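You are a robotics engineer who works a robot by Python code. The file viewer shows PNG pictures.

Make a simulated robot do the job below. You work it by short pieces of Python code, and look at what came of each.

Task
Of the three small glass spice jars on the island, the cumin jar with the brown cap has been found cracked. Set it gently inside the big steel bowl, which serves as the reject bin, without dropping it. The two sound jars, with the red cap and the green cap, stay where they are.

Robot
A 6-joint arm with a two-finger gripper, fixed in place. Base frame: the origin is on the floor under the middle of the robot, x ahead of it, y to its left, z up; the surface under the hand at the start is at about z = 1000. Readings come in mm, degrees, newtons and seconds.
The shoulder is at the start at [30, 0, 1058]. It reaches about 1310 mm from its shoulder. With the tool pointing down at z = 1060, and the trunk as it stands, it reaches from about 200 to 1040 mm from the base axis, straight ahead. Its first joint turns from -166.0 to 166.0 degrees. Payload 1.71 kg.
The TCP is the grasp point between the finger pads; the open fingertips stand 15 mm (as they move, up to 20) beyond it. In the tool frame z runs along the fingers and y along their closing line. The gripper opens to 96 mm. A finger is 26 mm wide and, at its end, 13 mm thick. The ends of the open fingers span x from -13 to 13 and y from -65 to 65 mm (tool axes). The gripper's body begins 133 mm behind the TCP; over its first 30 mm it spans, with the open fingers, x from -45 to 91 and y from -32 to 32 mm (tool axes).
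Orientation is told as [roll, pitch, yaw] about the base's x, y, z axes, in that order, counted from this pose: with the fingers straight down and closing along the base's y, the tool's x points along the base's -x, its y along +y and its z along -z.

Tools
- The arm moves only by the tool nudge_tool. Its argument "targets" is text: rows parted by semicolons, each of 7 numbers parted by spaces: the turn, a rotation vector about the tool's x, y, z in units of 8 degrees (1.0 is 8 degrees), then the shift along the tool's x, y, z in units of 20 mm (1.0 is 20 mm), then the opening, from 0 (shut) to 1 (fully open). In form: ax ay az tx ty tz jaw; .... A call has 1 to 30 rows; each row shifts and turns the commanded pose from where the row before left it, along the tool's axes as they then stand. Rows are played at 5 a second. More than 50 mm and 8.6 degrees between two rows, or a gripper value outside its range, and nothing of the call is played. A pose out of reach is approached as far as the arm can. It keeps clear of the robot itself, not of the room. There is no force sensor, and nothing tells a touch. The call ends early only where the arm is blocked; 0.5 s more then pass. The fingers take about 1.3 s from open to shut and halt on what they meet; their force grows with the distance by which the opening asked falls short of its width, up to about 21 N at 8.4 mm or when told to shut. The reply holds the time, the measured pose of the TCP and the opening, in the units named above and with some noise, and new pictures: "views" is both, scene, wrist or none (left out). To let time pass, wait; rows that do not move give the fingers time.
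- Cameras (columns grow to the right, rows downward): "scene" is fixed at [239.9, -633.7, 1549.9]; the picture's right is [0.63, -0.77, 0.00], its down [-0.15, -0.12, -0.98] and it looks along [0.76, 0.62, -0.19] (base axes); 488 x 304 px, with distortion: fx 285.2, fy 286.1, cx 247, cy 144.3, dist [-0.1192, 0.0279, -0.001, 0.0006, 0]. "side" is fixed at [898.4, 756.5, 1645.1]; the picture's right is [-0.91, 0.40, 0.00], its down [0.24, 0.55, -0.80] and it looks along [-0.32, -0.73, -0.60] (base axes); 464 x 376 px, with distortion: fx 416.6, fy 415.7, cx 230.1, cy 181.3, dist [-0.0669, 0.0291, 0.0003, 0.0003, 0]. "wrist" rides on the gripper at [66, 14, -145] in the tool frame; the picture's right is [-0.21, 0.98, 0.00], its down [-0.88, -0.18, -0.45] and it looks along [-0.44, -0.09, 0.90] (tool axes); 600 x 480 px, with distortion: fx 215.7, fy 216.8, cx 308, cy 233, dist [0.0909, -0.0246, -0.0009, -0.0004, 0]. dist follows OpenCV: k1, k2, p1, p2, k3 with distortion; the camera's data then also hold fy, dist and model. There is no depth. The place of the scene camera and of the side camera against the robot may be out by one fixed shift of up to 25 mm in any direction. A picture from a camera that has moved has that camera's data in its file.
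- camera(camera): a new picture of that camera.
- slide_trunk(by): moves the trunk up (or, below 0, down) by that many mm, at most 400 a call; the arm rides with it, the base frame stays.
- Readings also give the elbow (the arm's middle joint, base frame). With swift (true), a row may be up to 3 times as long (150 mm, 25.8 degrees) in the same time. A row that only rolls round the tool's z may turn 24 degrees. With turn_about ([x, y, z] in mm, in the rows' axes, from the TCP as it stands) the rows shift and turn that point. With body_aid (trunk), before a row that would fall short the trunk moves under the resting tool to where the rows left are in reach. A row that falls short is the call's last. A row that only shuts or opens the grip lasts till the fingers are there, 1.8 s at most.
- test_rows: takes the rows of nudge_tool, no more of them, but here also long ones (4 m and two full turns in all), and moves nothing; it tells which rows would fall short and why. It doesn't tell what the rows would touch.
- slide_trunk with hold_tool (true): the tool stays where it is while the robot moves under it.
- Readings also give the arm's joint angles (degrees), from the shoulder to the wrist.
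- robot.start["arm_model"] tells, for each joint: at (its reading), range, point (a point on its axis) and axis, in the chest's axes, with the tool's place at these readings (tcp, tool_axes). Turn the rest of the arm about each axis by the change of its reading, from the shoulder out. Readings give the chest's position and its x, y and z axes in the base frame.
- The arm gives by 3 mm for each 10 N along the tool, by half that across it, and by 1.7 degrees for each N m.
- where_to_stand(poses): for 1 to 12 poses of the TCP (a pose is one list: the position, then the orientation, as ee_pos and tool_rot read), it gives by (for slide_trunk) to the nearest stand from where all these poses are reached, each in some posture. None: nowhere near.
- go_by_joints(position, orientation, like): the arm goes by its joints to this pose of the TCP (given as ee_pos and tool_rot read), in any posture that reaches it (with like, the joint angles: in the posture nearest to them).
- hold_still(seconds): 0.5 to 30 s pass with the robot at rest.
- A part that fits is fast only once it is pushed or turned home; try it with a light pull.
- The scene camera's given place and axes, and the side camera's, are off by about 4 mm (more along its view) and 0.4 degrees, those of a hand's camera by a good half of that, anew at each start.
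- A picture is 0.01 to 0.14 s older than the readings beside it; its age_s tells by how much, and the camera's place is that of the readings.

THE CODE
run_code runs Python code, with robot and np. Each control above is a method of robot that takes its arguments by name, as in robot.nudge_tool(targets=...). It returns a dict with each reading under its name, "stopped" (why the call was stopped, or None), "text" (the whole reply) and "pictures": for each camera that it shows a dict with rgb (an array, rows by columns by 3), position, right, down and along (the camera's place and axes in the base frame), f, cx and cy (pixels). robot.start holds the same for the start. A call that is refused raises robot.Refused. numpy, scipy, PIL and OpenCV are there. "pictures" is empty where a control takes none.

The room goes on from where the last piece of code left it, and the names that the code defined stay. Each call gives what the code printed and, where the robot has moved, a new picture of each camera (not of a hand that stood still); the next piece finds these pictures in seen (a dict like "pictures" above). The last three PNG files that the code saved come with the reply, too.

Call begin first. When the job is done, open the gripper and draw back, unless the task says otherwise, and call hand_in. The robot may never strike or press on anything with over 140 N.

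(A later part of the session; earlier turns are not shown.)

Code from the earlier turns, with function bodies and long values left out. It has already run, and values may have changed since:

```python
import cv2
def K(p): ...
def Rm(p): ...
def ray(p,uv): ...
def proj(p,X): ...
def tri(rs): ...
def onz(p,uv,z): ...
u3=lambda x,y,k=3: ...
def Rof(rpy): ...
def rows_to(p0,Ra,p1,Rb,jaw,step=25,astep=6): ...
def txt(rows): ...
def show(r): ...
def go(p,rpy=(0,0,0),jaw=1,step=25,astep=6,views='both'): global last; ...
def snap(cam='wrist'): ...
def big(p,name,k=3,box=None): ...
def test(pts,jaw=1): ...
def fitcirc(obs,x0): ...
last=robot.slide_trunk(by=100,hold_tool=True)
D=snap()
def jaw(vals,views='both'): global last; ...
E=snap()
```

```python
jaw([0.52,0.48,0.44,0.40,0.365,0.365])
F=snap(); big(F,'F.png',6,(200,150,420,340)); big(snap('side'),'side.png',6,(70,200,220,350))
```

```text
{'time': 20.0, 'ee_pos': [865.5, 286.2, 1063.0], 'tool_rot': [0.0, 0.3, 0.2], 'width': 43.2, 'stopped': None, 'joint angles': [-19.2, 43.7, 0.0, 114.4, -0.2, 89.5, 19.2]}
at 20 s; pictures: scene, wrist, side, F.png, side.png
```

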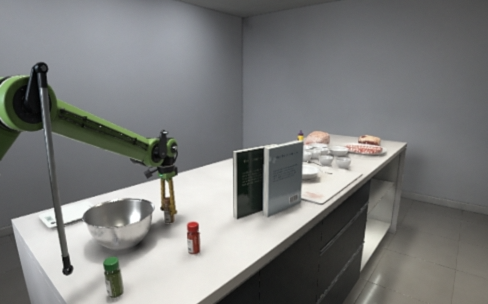

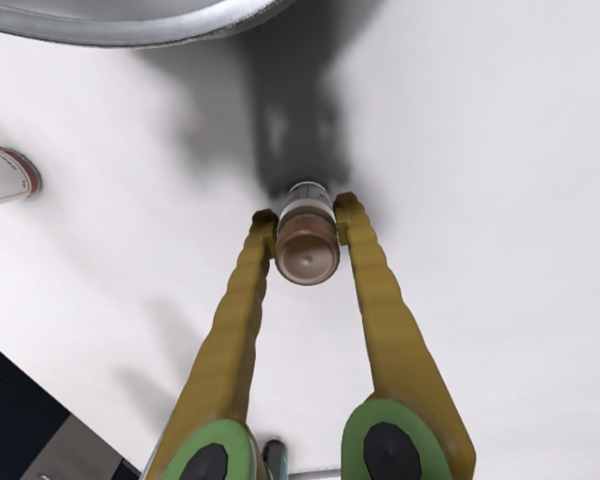

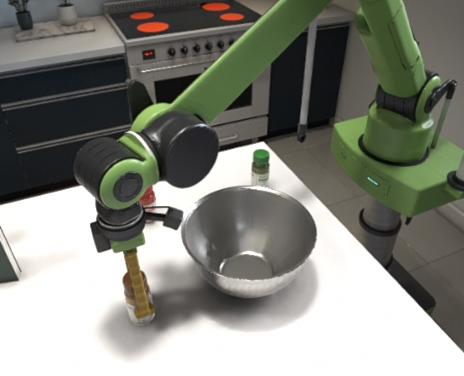

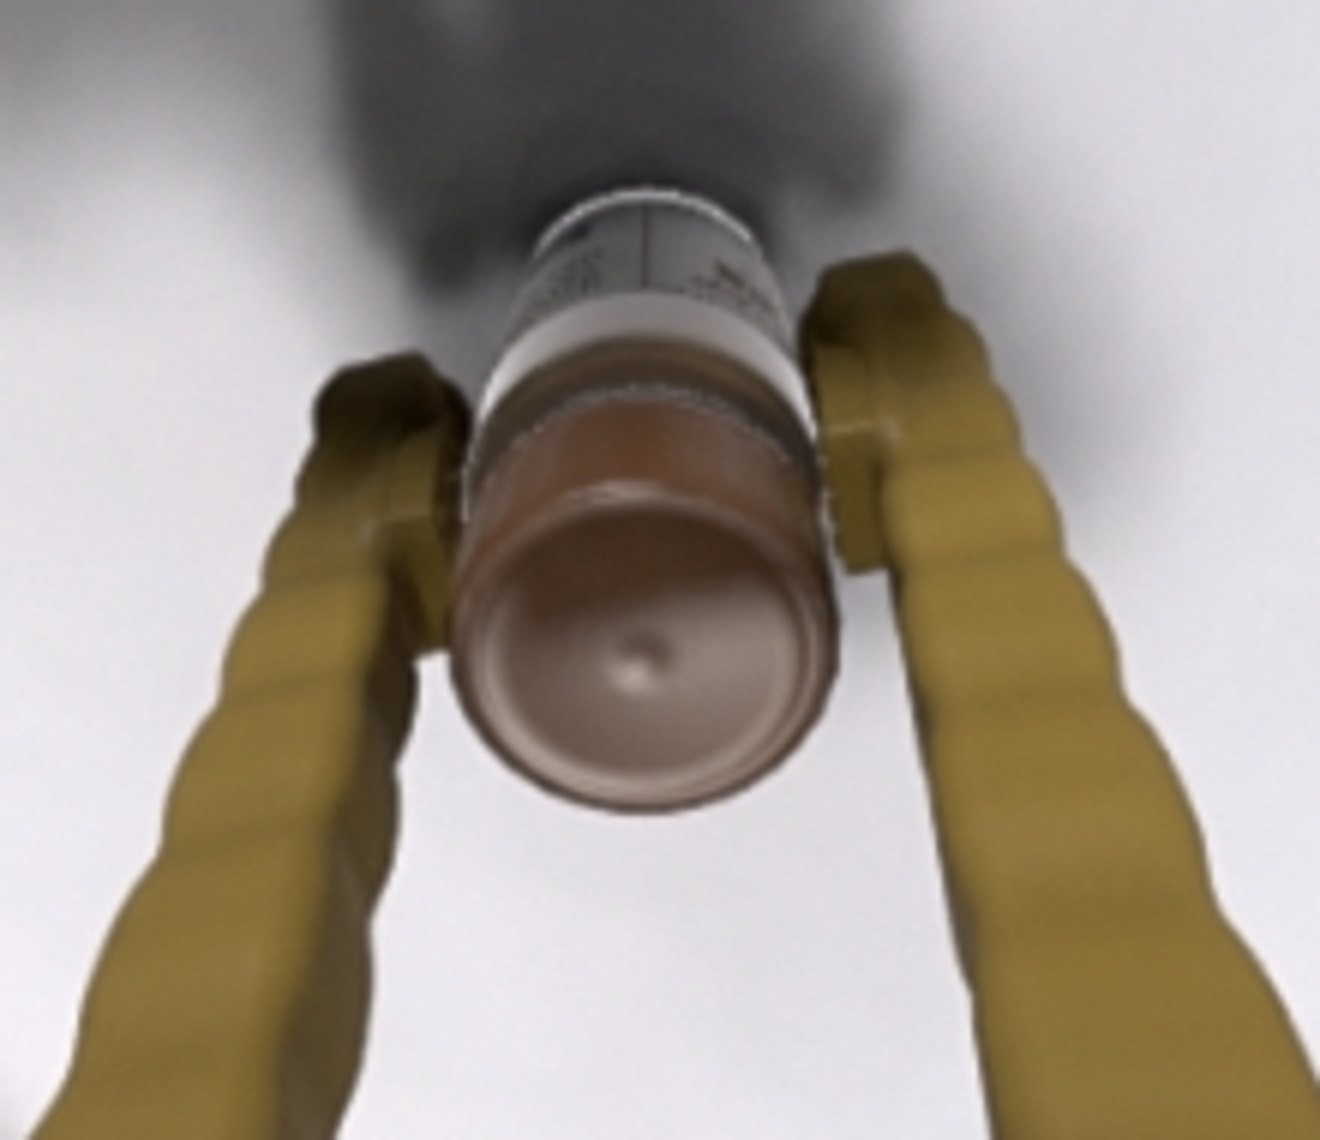

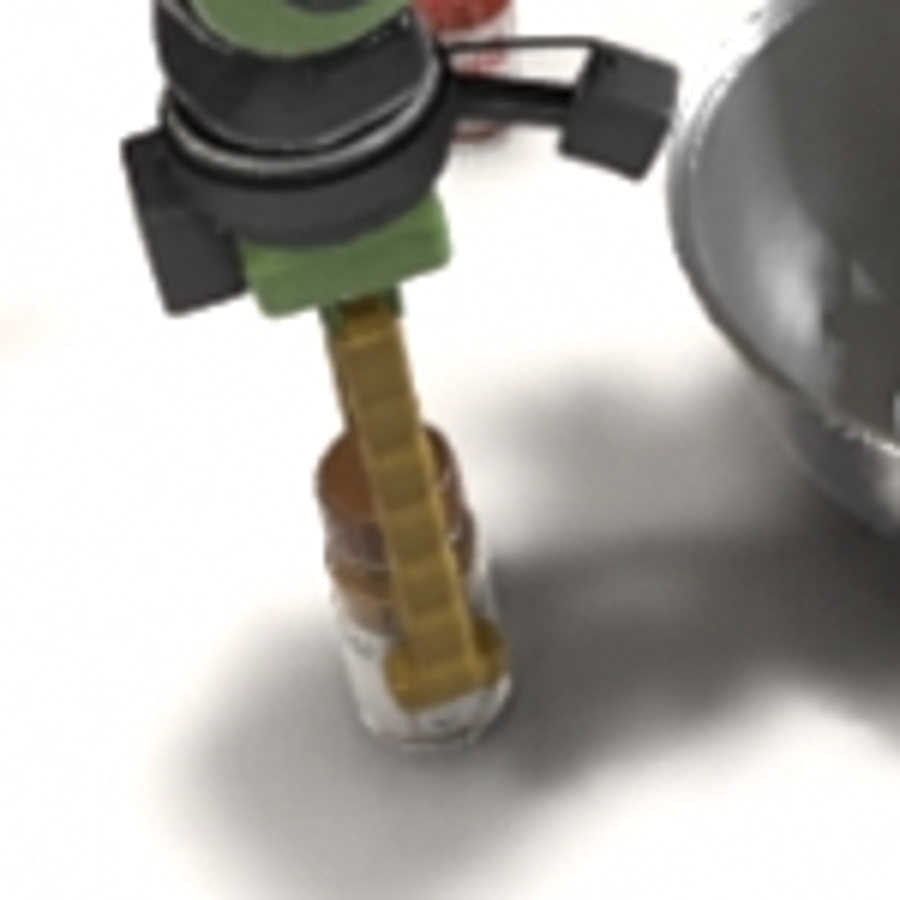

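```python
J=0.365
def rel(d,n,j=None,views='both'):
    global last
    R=Rof((0,0,0)); t=R.T@(np.array(d,float)/n)/20
    last=robot.nudge_tool(targets=txt([[0,0,0,*t,J if j is None else j]]*n),views=views); show(last)
rel((0,0,20),5)
G=snap(); big(G,'G.png',6,(200,150,420,340)); big(snap('side'),'side.png',6,(70,200,220,350))
```

```text
{'time': 21.3, 'ee_pos': [865.3, 285.1, 1082.4], 'tool_rot': [0.0, 0.3, 0.2], 'width': 43.2, 'stopped': None, 'joint angles': [-19.2, 42.8, 0.0, 112.6, -0.2, 89.5, 19.2]}
at 21 s; pictures: scene, wrist, side, G.png, side.png
```

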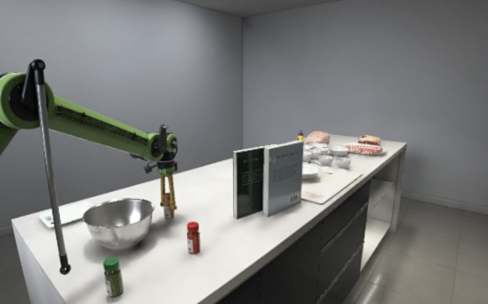

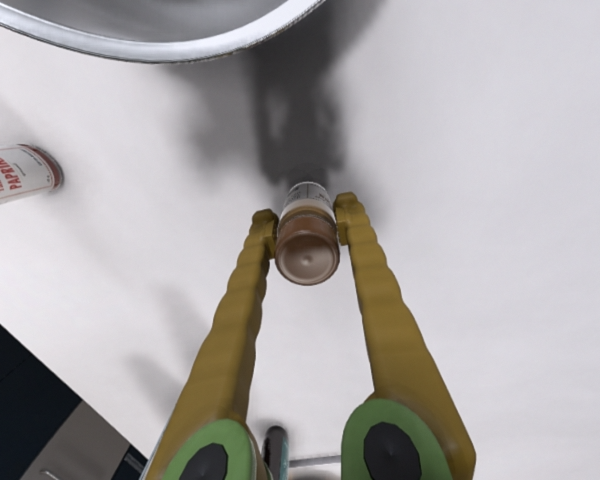

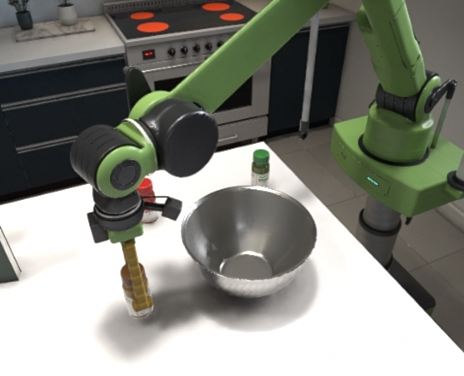

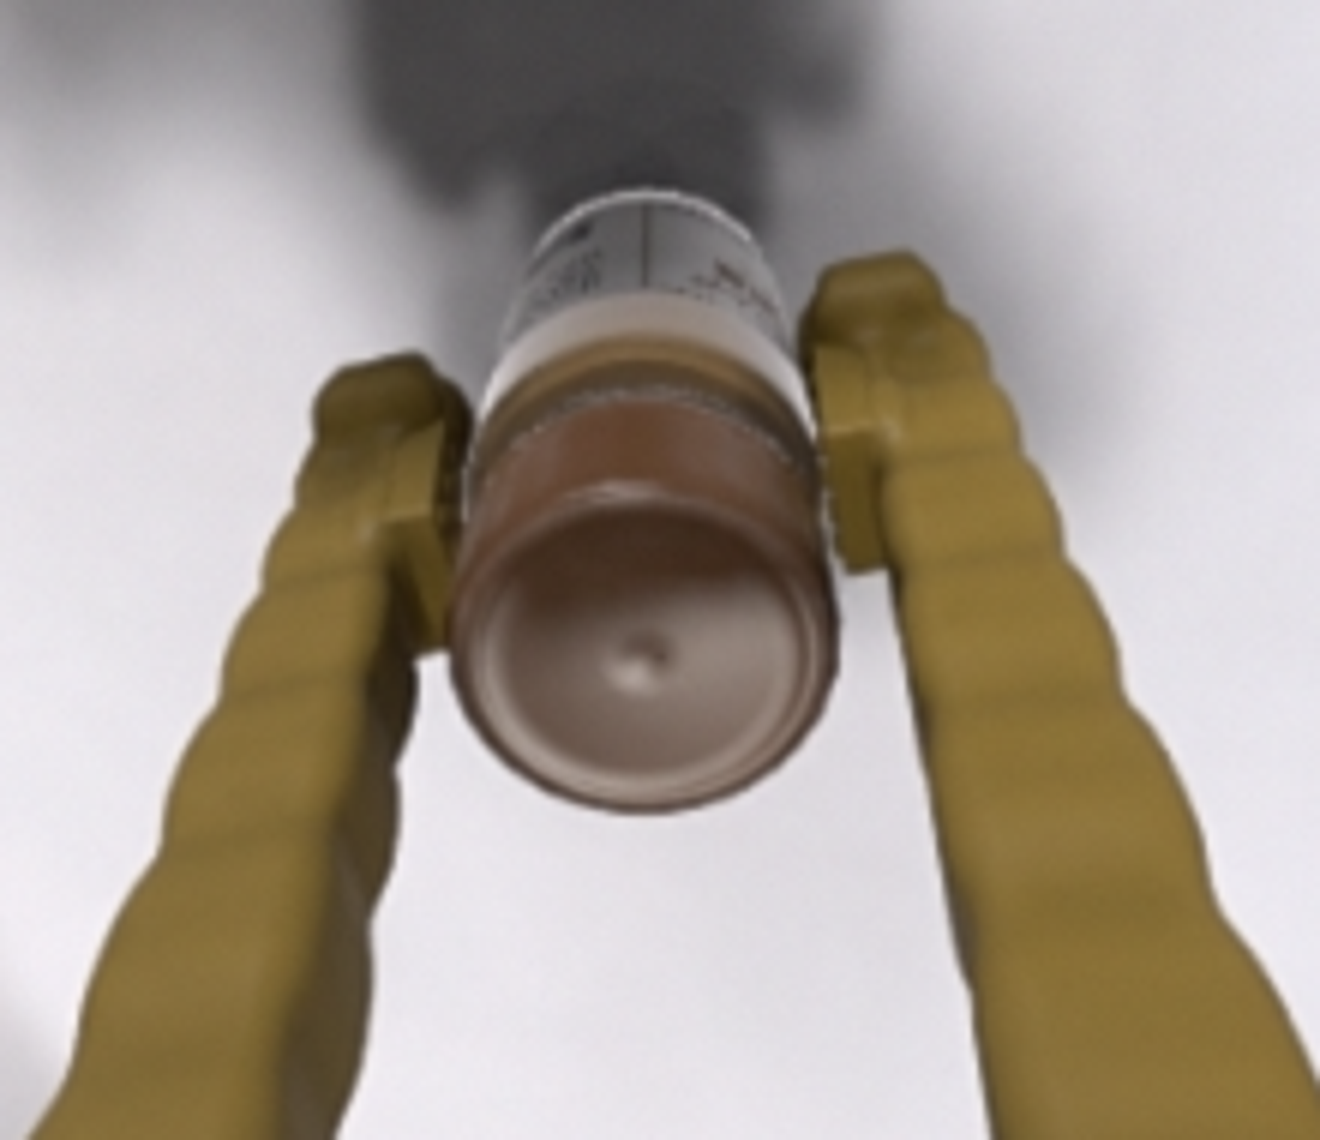

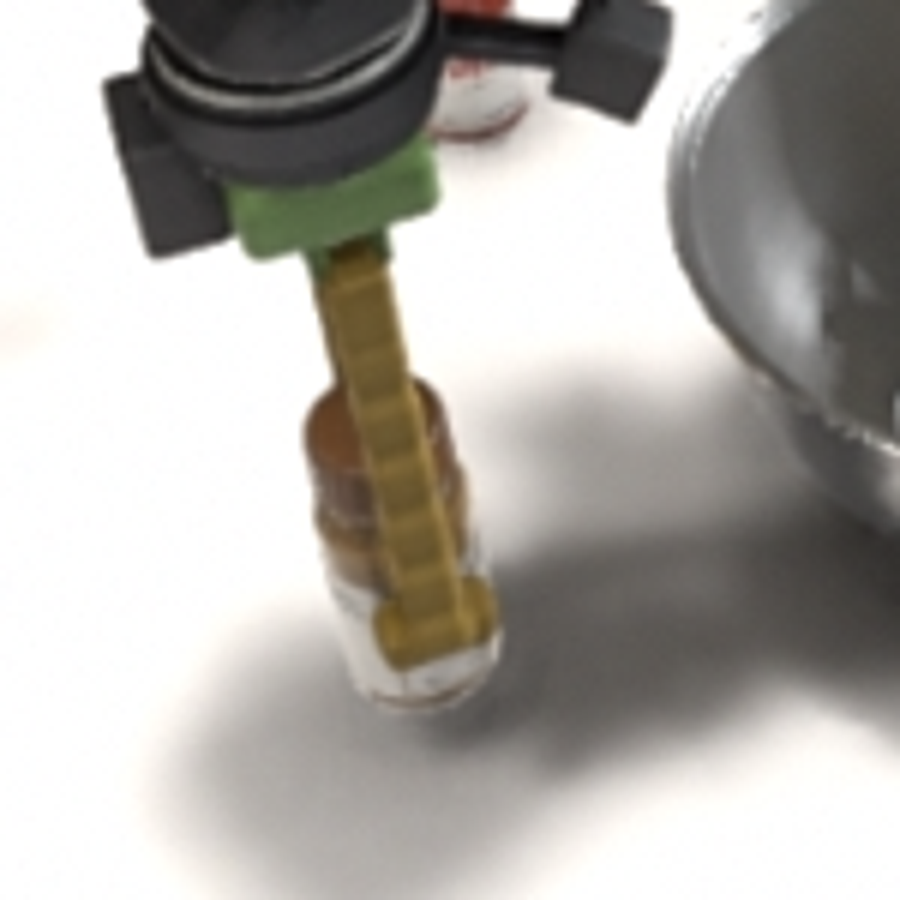

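```python
rel((0,0,160),14)
assert last['width']>41 and last['ee_pos'][2]>1230
rel((653.5-865,270-285,0),18)
H=snap(); big(H,'H.png',3); big(snap('side'),'side.png',3)
```

```text
{'time': 24.6, 'ee_pos': [866.3, 286.0, 1241.2], 'tool_rot': [0.0, 0.3, 0.2], 'width': 43.2, 'stopped': None, 'joint angles': [-19.4, 37.6, 0.0, 95.8, -0.2, 89.5, 19.3]}
{'time': 28.8, 'ee_pos': [653.5, 271.5, 1243.3], 'tool_rot': [0.0, 0.3, 0.2], 'width': 43.2, 'stopped': None, 'joint angles': [-24.3, 14.0, 0.0, 107.5, -0.2, 89.6, 24.3]}
at 29 s; pictures: scene, wrist, side, H.png, side.png
```

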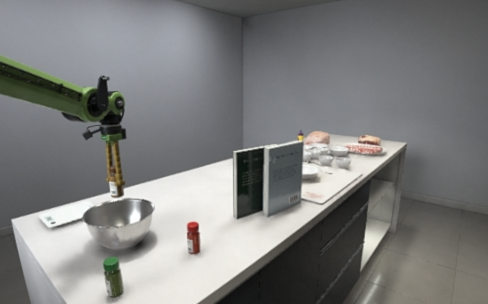

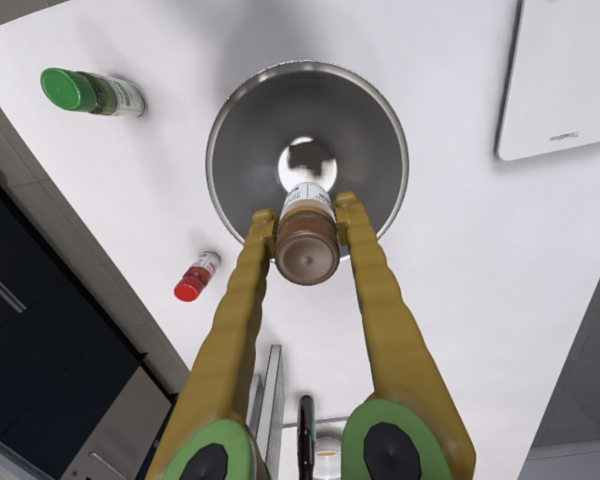

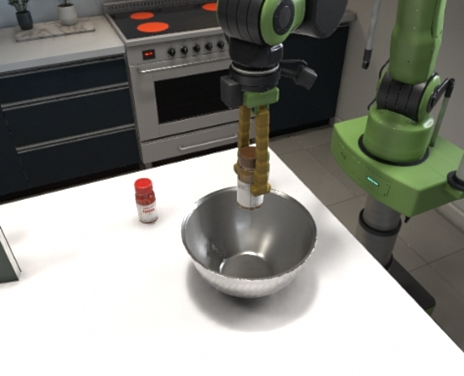

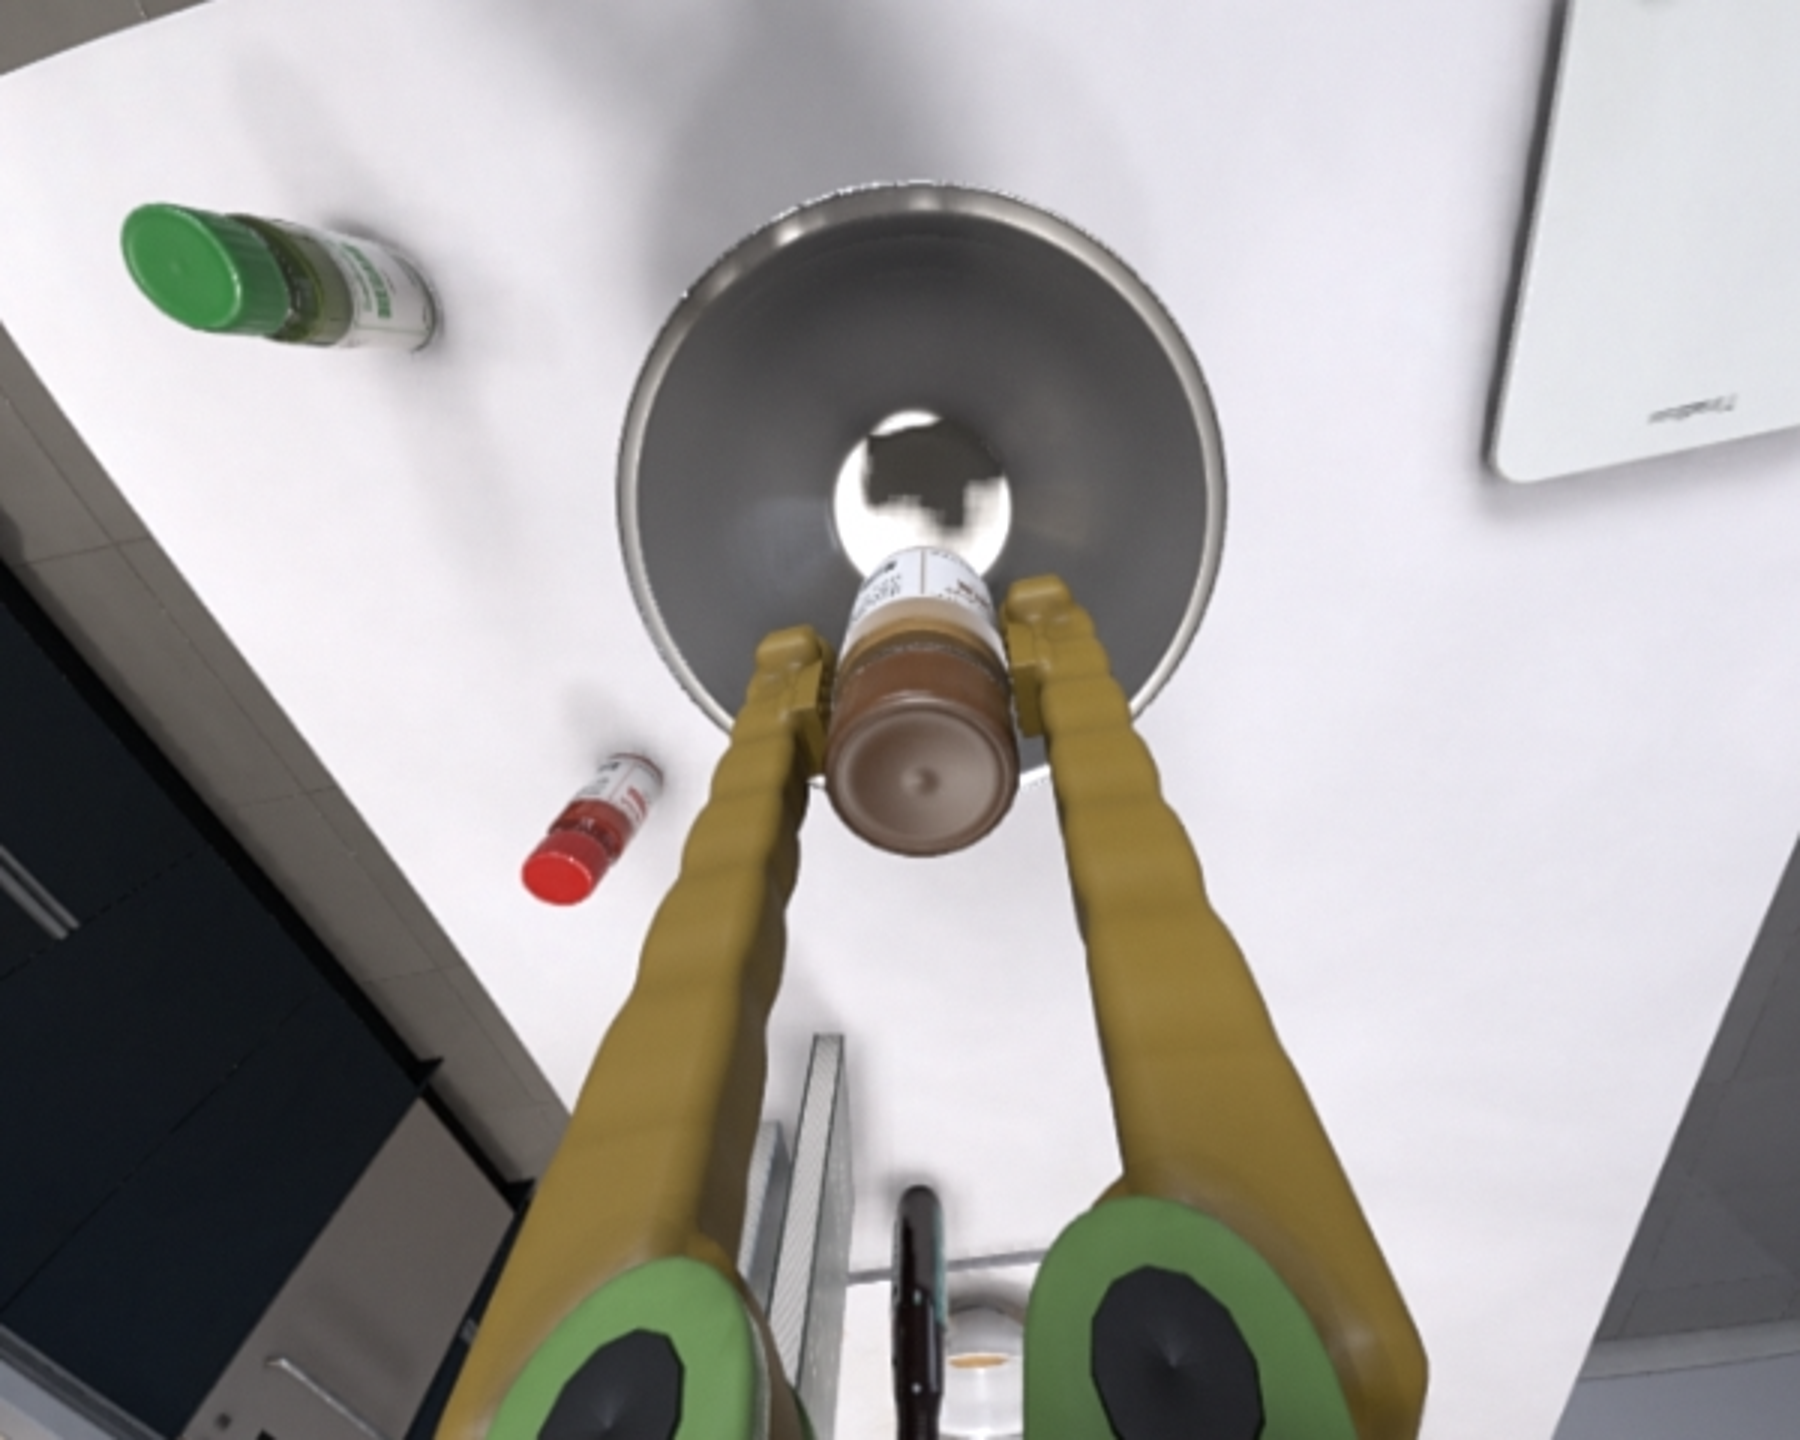

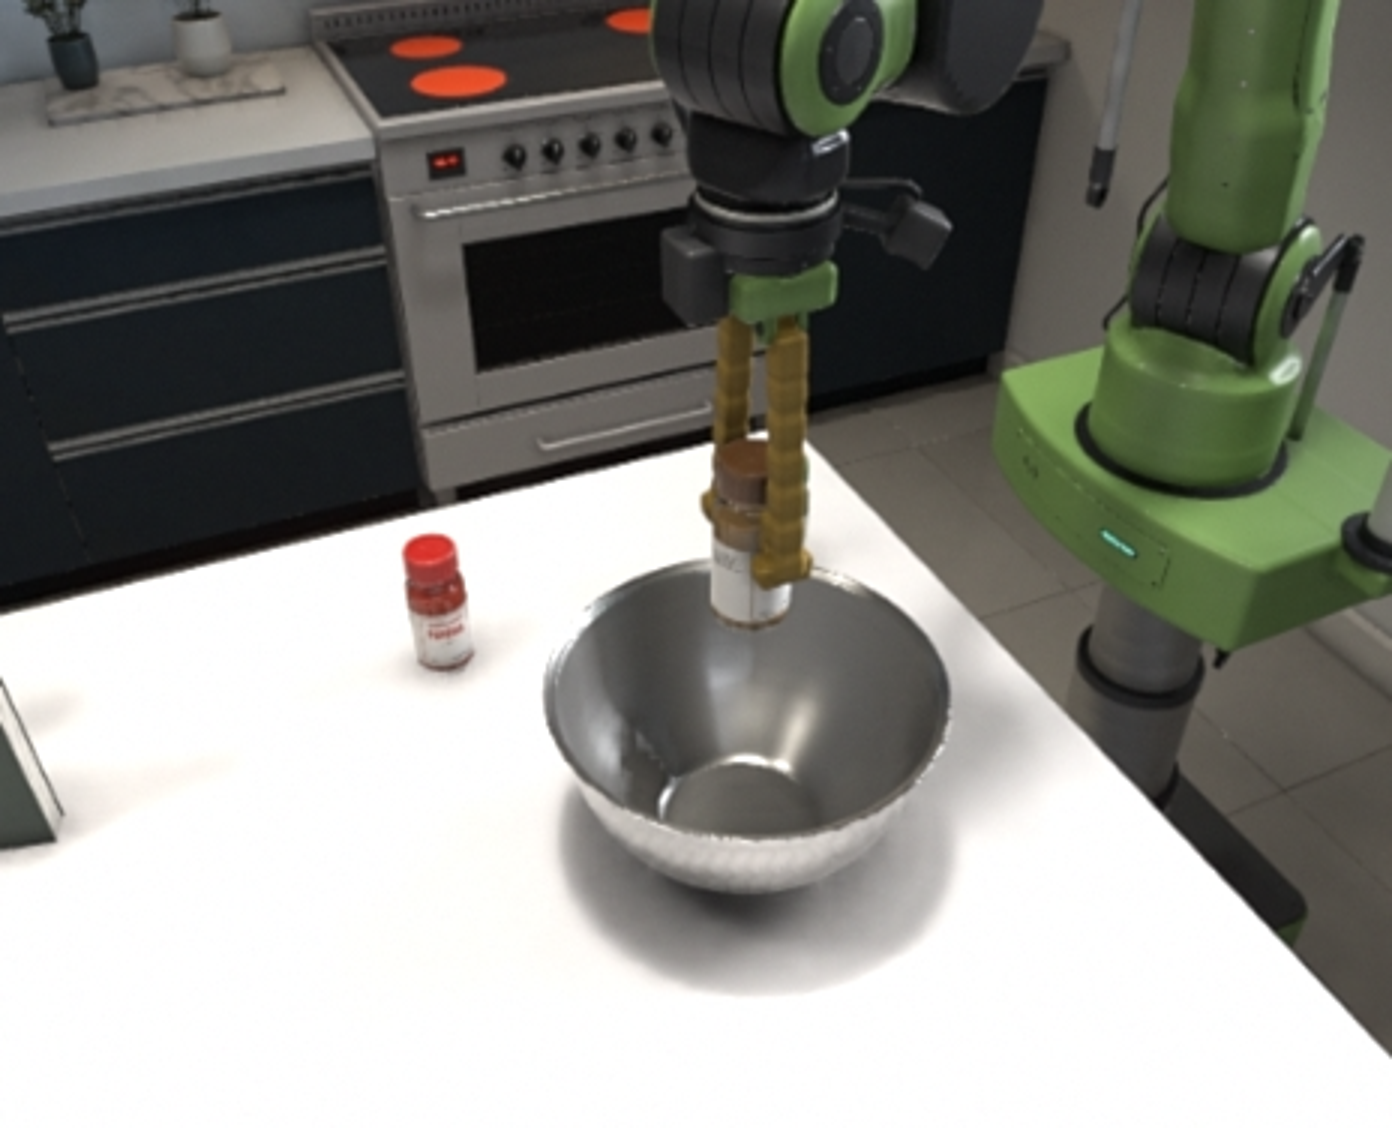

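```python
print(proj(H,[654,270,1004])*3+1)
rel((0,-1,-120),12)
rel((0,0,-38),8)
H2=snap(); big(H2,'H.png',3); big(snap('side'),'side.png',5,(160,130,340,320))
def avg(n=6):
    v=[robot.hold_still(seconds=0.5) for i in range(n)]
    return np.mean([x['ee_pos'] for x in v],0).round(2),np.mean([x['joint angles'] for x in v],0).round(2)
print(avg())
```

```text
[[920.63642488 511.52374007]]
{'time': 31.7, 'ee_pos': [654.6, 268.7, 1121.2], 'tool_rot': [0.0, 0.3, 0.2], 'width': 43.2, 'stopped': None, 'joint angles': [-24.1, 19.9, 0.0, 121.9, -0.2, 89.5, 24.0]}
{'time': 33.5, 'ee_pos': [653.1, 270.8, 1084.3], 'tool_rot': [0.0, 0.3, 0.2], 'width': 43.2, 'stopped': None, 'joint angles': [-24.1, 22.4, 0.0, 126.2, -0.2, 89.5, 24.0]}
(array([ 652.92,  270.72, 1084.4 ]), array([-24.1,  22.4,   0. , 126.2,  -0.2,  89.5,  24. ]))
at 37 s; pictures: scene, wrist, side, H.png, side.png
```

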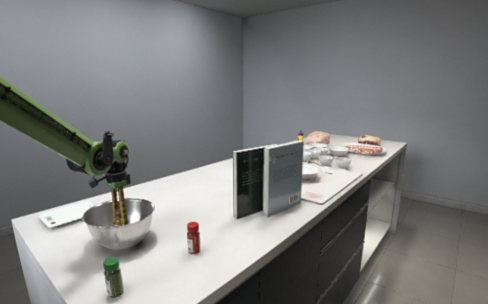

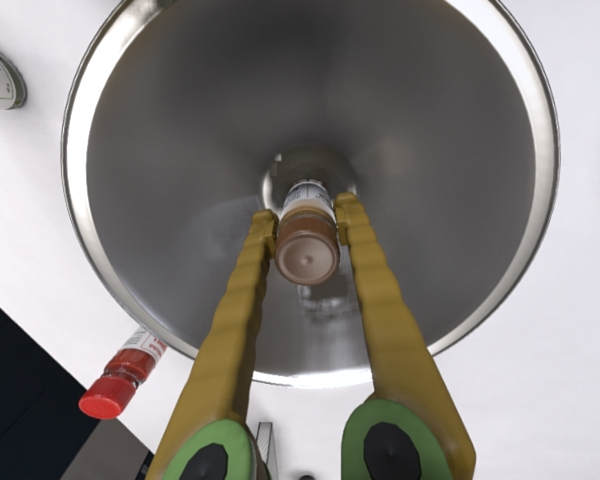

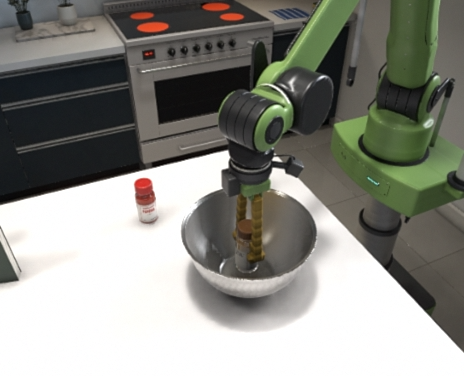

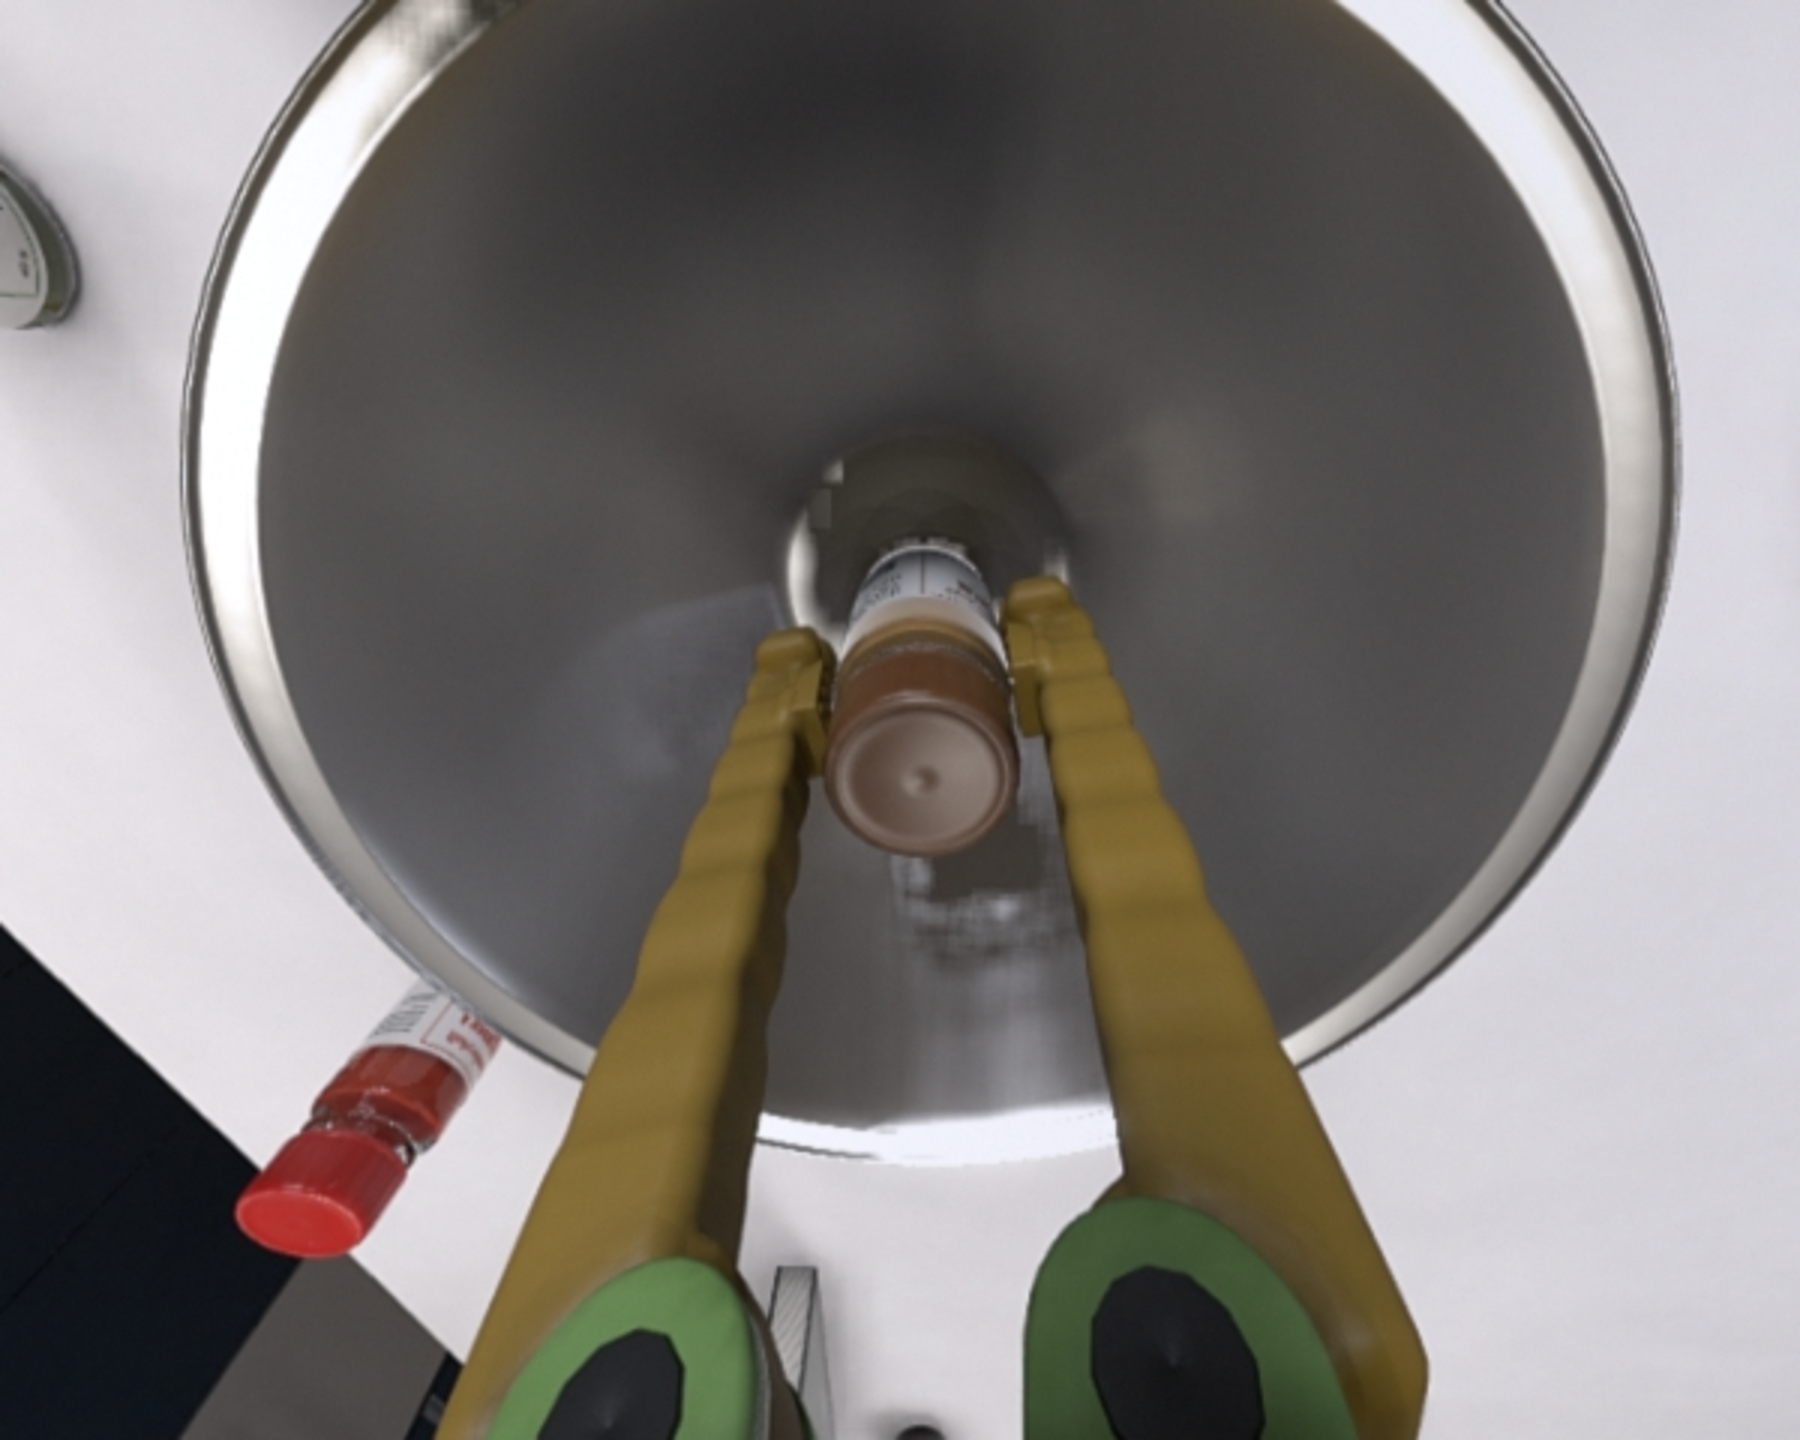

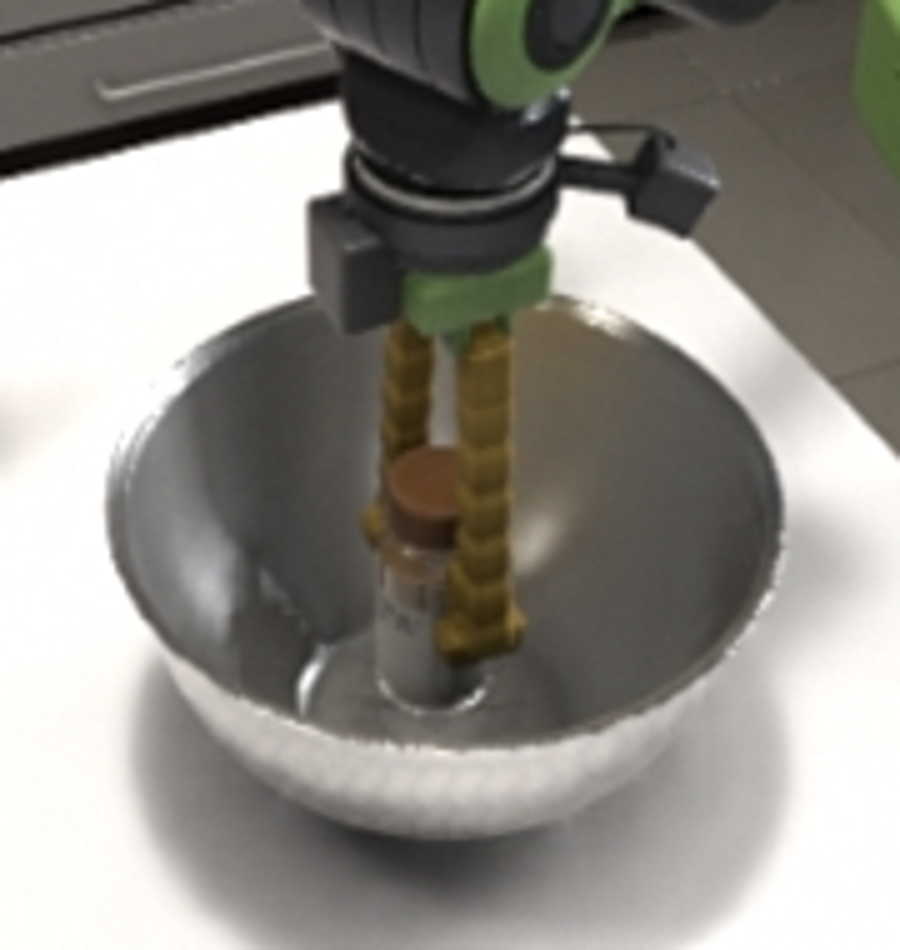

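```python
def gray(p): 
    g=cv2.cvtColor(p['rgb'],cv2.COLOR_RGB2GRAY).astype(np.float32); return g
def shift(a,b,box):
    x0,y0,x1,y1=box; m=10
    t=gray(a)[y0:y1,x0:x1]; S=gray(b)[y0-m:y1+m,x0-m:x1+m]
    r=cv2.matchTemplate(S,t,cv2.TM_CCOEFF_NORMED); y,x=np.unravel_index(r.argmax(),r.shape)
    def sp(l,c,h): return 0.5*(l-h)/(l-2*c+h)
    try: return np.array([x-m+sp(*r[y,x-1:x+2]),y-m+sp(*r[y-1:y+2,x])]).round(2)
    except Exception: return np.array([x-m,y-m])
def rimw(p):
    g=gray(p)[150:170].mean(0)
    def e(seg):
        thr=(seg[:5].mean()+seg.min())/2+15
        i=np.argmax(seg<thr); return i-1+(seg[i-1]-thr)/(seg[i-1]-seg[i])
    return round(float((599-e(g[::-1][:60]))-e(g[:80])),2)
log=[]
def rec():
    p=snap(); log.append(p); print('   rim',rimw(p),'cap',shift(H2,p,(283,232,333,280)))
    return p
rec()
for d in (3,3,3):
    rel((0,0,-d),2,views='none'); rec()
w=[rimw(q) for q in log]; rate=(w[-1]-w[0])/9; print('rate',rate)
for i in range(9):
    rel((0,0,-1.5),2,views='none'); p=rec()
    dw=rimw(log[-1])-rimw(log[-2]); print('   moved',dw/rate)
    if dw/rate<0.7 or np.linalg.norm(shift(H2,p,(283,232,333,280)))>0.6: break
big(p,'H.png',3); big(snap('side'),'side.png',5,(160,130,340,320))
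```

```text
rim 498.8 cap [ 0.01 -0.  ]
{'time': 37.1, 'ee_pos': [654.1, 269.9, 1081.8], 'tool_rot': [0.0, 0.3, 0.2], 'width': 43.2, 'stopped': None, 'joint angles': [-24.1, 22.6, 0.0, 126.7, -0.2, 89.5, 24.0]}
   rim 515.68 cap [ 0.01 -0.02]
{'time': 37.8, 'ee_pos': [654.9, 271.2, 1078.2], 'tool_rot': [0.0, 0.3, 0.2], 'width': 43.2, 'stopped': None, 'joint angles': [-24.1, 22.9, 0.0, 127.0, -0.2, 89.5, 24.0]}
   rim 533.52 cap [ 0.01 -0.02]
{'time': 38.6, 'ee_pos': [653.2, 270.0, 1075.9], 'tool_rot': [0.0, 0.3, 0.2], 'width': 43.2, 'stopped': None, 'joint angles': [-24.1, 23.1, 0.0, 127.4, -0.2, 89.5, 24.0]}
   rim 547.62 cap [ 0.02 -0.02]
rate 5.424444444444443
{'time': 39.1, 'ee_pos': [653.8, 269.3, 1075.5], 'tool_rot': [0.0, 0.3, 0.2], 'width': 43.2, 'stopped': None, 'joint angles': [-24.1, 23.1, 0.0, 127.5, -0.2, 89.5, 24.0]}
   rim 551.77 cap [ 0.02 -0.02]
   moved 0.7650553052027818
{'time': 40.0, 'ee_pos': [653.7, 271.5, 1073.6], 'tool_rot': [0.0, 0.3, 0.2], 'width': 43.2, 'stopped': None, 'joint angles': [-24.1, 23.3, 0.0, 127.8, -0.2, 89.5, 24.1]}
   rim 565.55 cap [ 0.01 -0.01]
   moved 2.540352314625149
{'time': 40.6, 'ee_pos': [652.2, 270.4, 1071.9], 'tool_rot': [0.0, 0.3, 0.2], 'width': 43.2, 'stopped': None, 'joint angles': [-24.1, 23.3, 0.0, 127.9, -0.2, 89.5, 24.1]}
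   rim 570.06 cap [ 0.02 -0.02]
   moved 0.8314215485456765
{'time': 41.2, 'ee_pos': [653.3, 271.5, 1070.7], 'tool_rot': [0.0, 0.3, 0.2], 'width': 43.2, 'stopped': None, 'joint angles': [-24.1, 23.6, 0.0, 128.1, -0.2, 89.5, 24.0]}
   rim 582.83 cap [ 0.01 -0.01]
   moved 2.3541581319131684
{'time': 42.1, 'ee_pos': [654.0, 271.9, 1068.8], 'tool_rot': [0.0, 0.3, 0.2], 'width': 43.2, 'stopped': None, 'joint angles': [-24.1, 23.8, 0.0, 128.3, -0.2, 89.5, 24.1]}
   rim 589.77 cap [ 0.02 -0.09]
   moved 1.2793936911101902
{'time': 42.9, 'ee_pos': [653.0, 271.1, 1066.3], 'tool_rot': [0.0, 0.3, 0.2], 'width': 43.2, 'stopped': None, 'joint angles': [-24.1, 23.8, 0.0, 128.4, -0.2, 89.5, 24.1]}
   rim 571.77 cap [ 0.02 -0.09]
   moved -3.3183121671446134
at 43 s; pictures: scene, wrist, side, H.png, side.png
```

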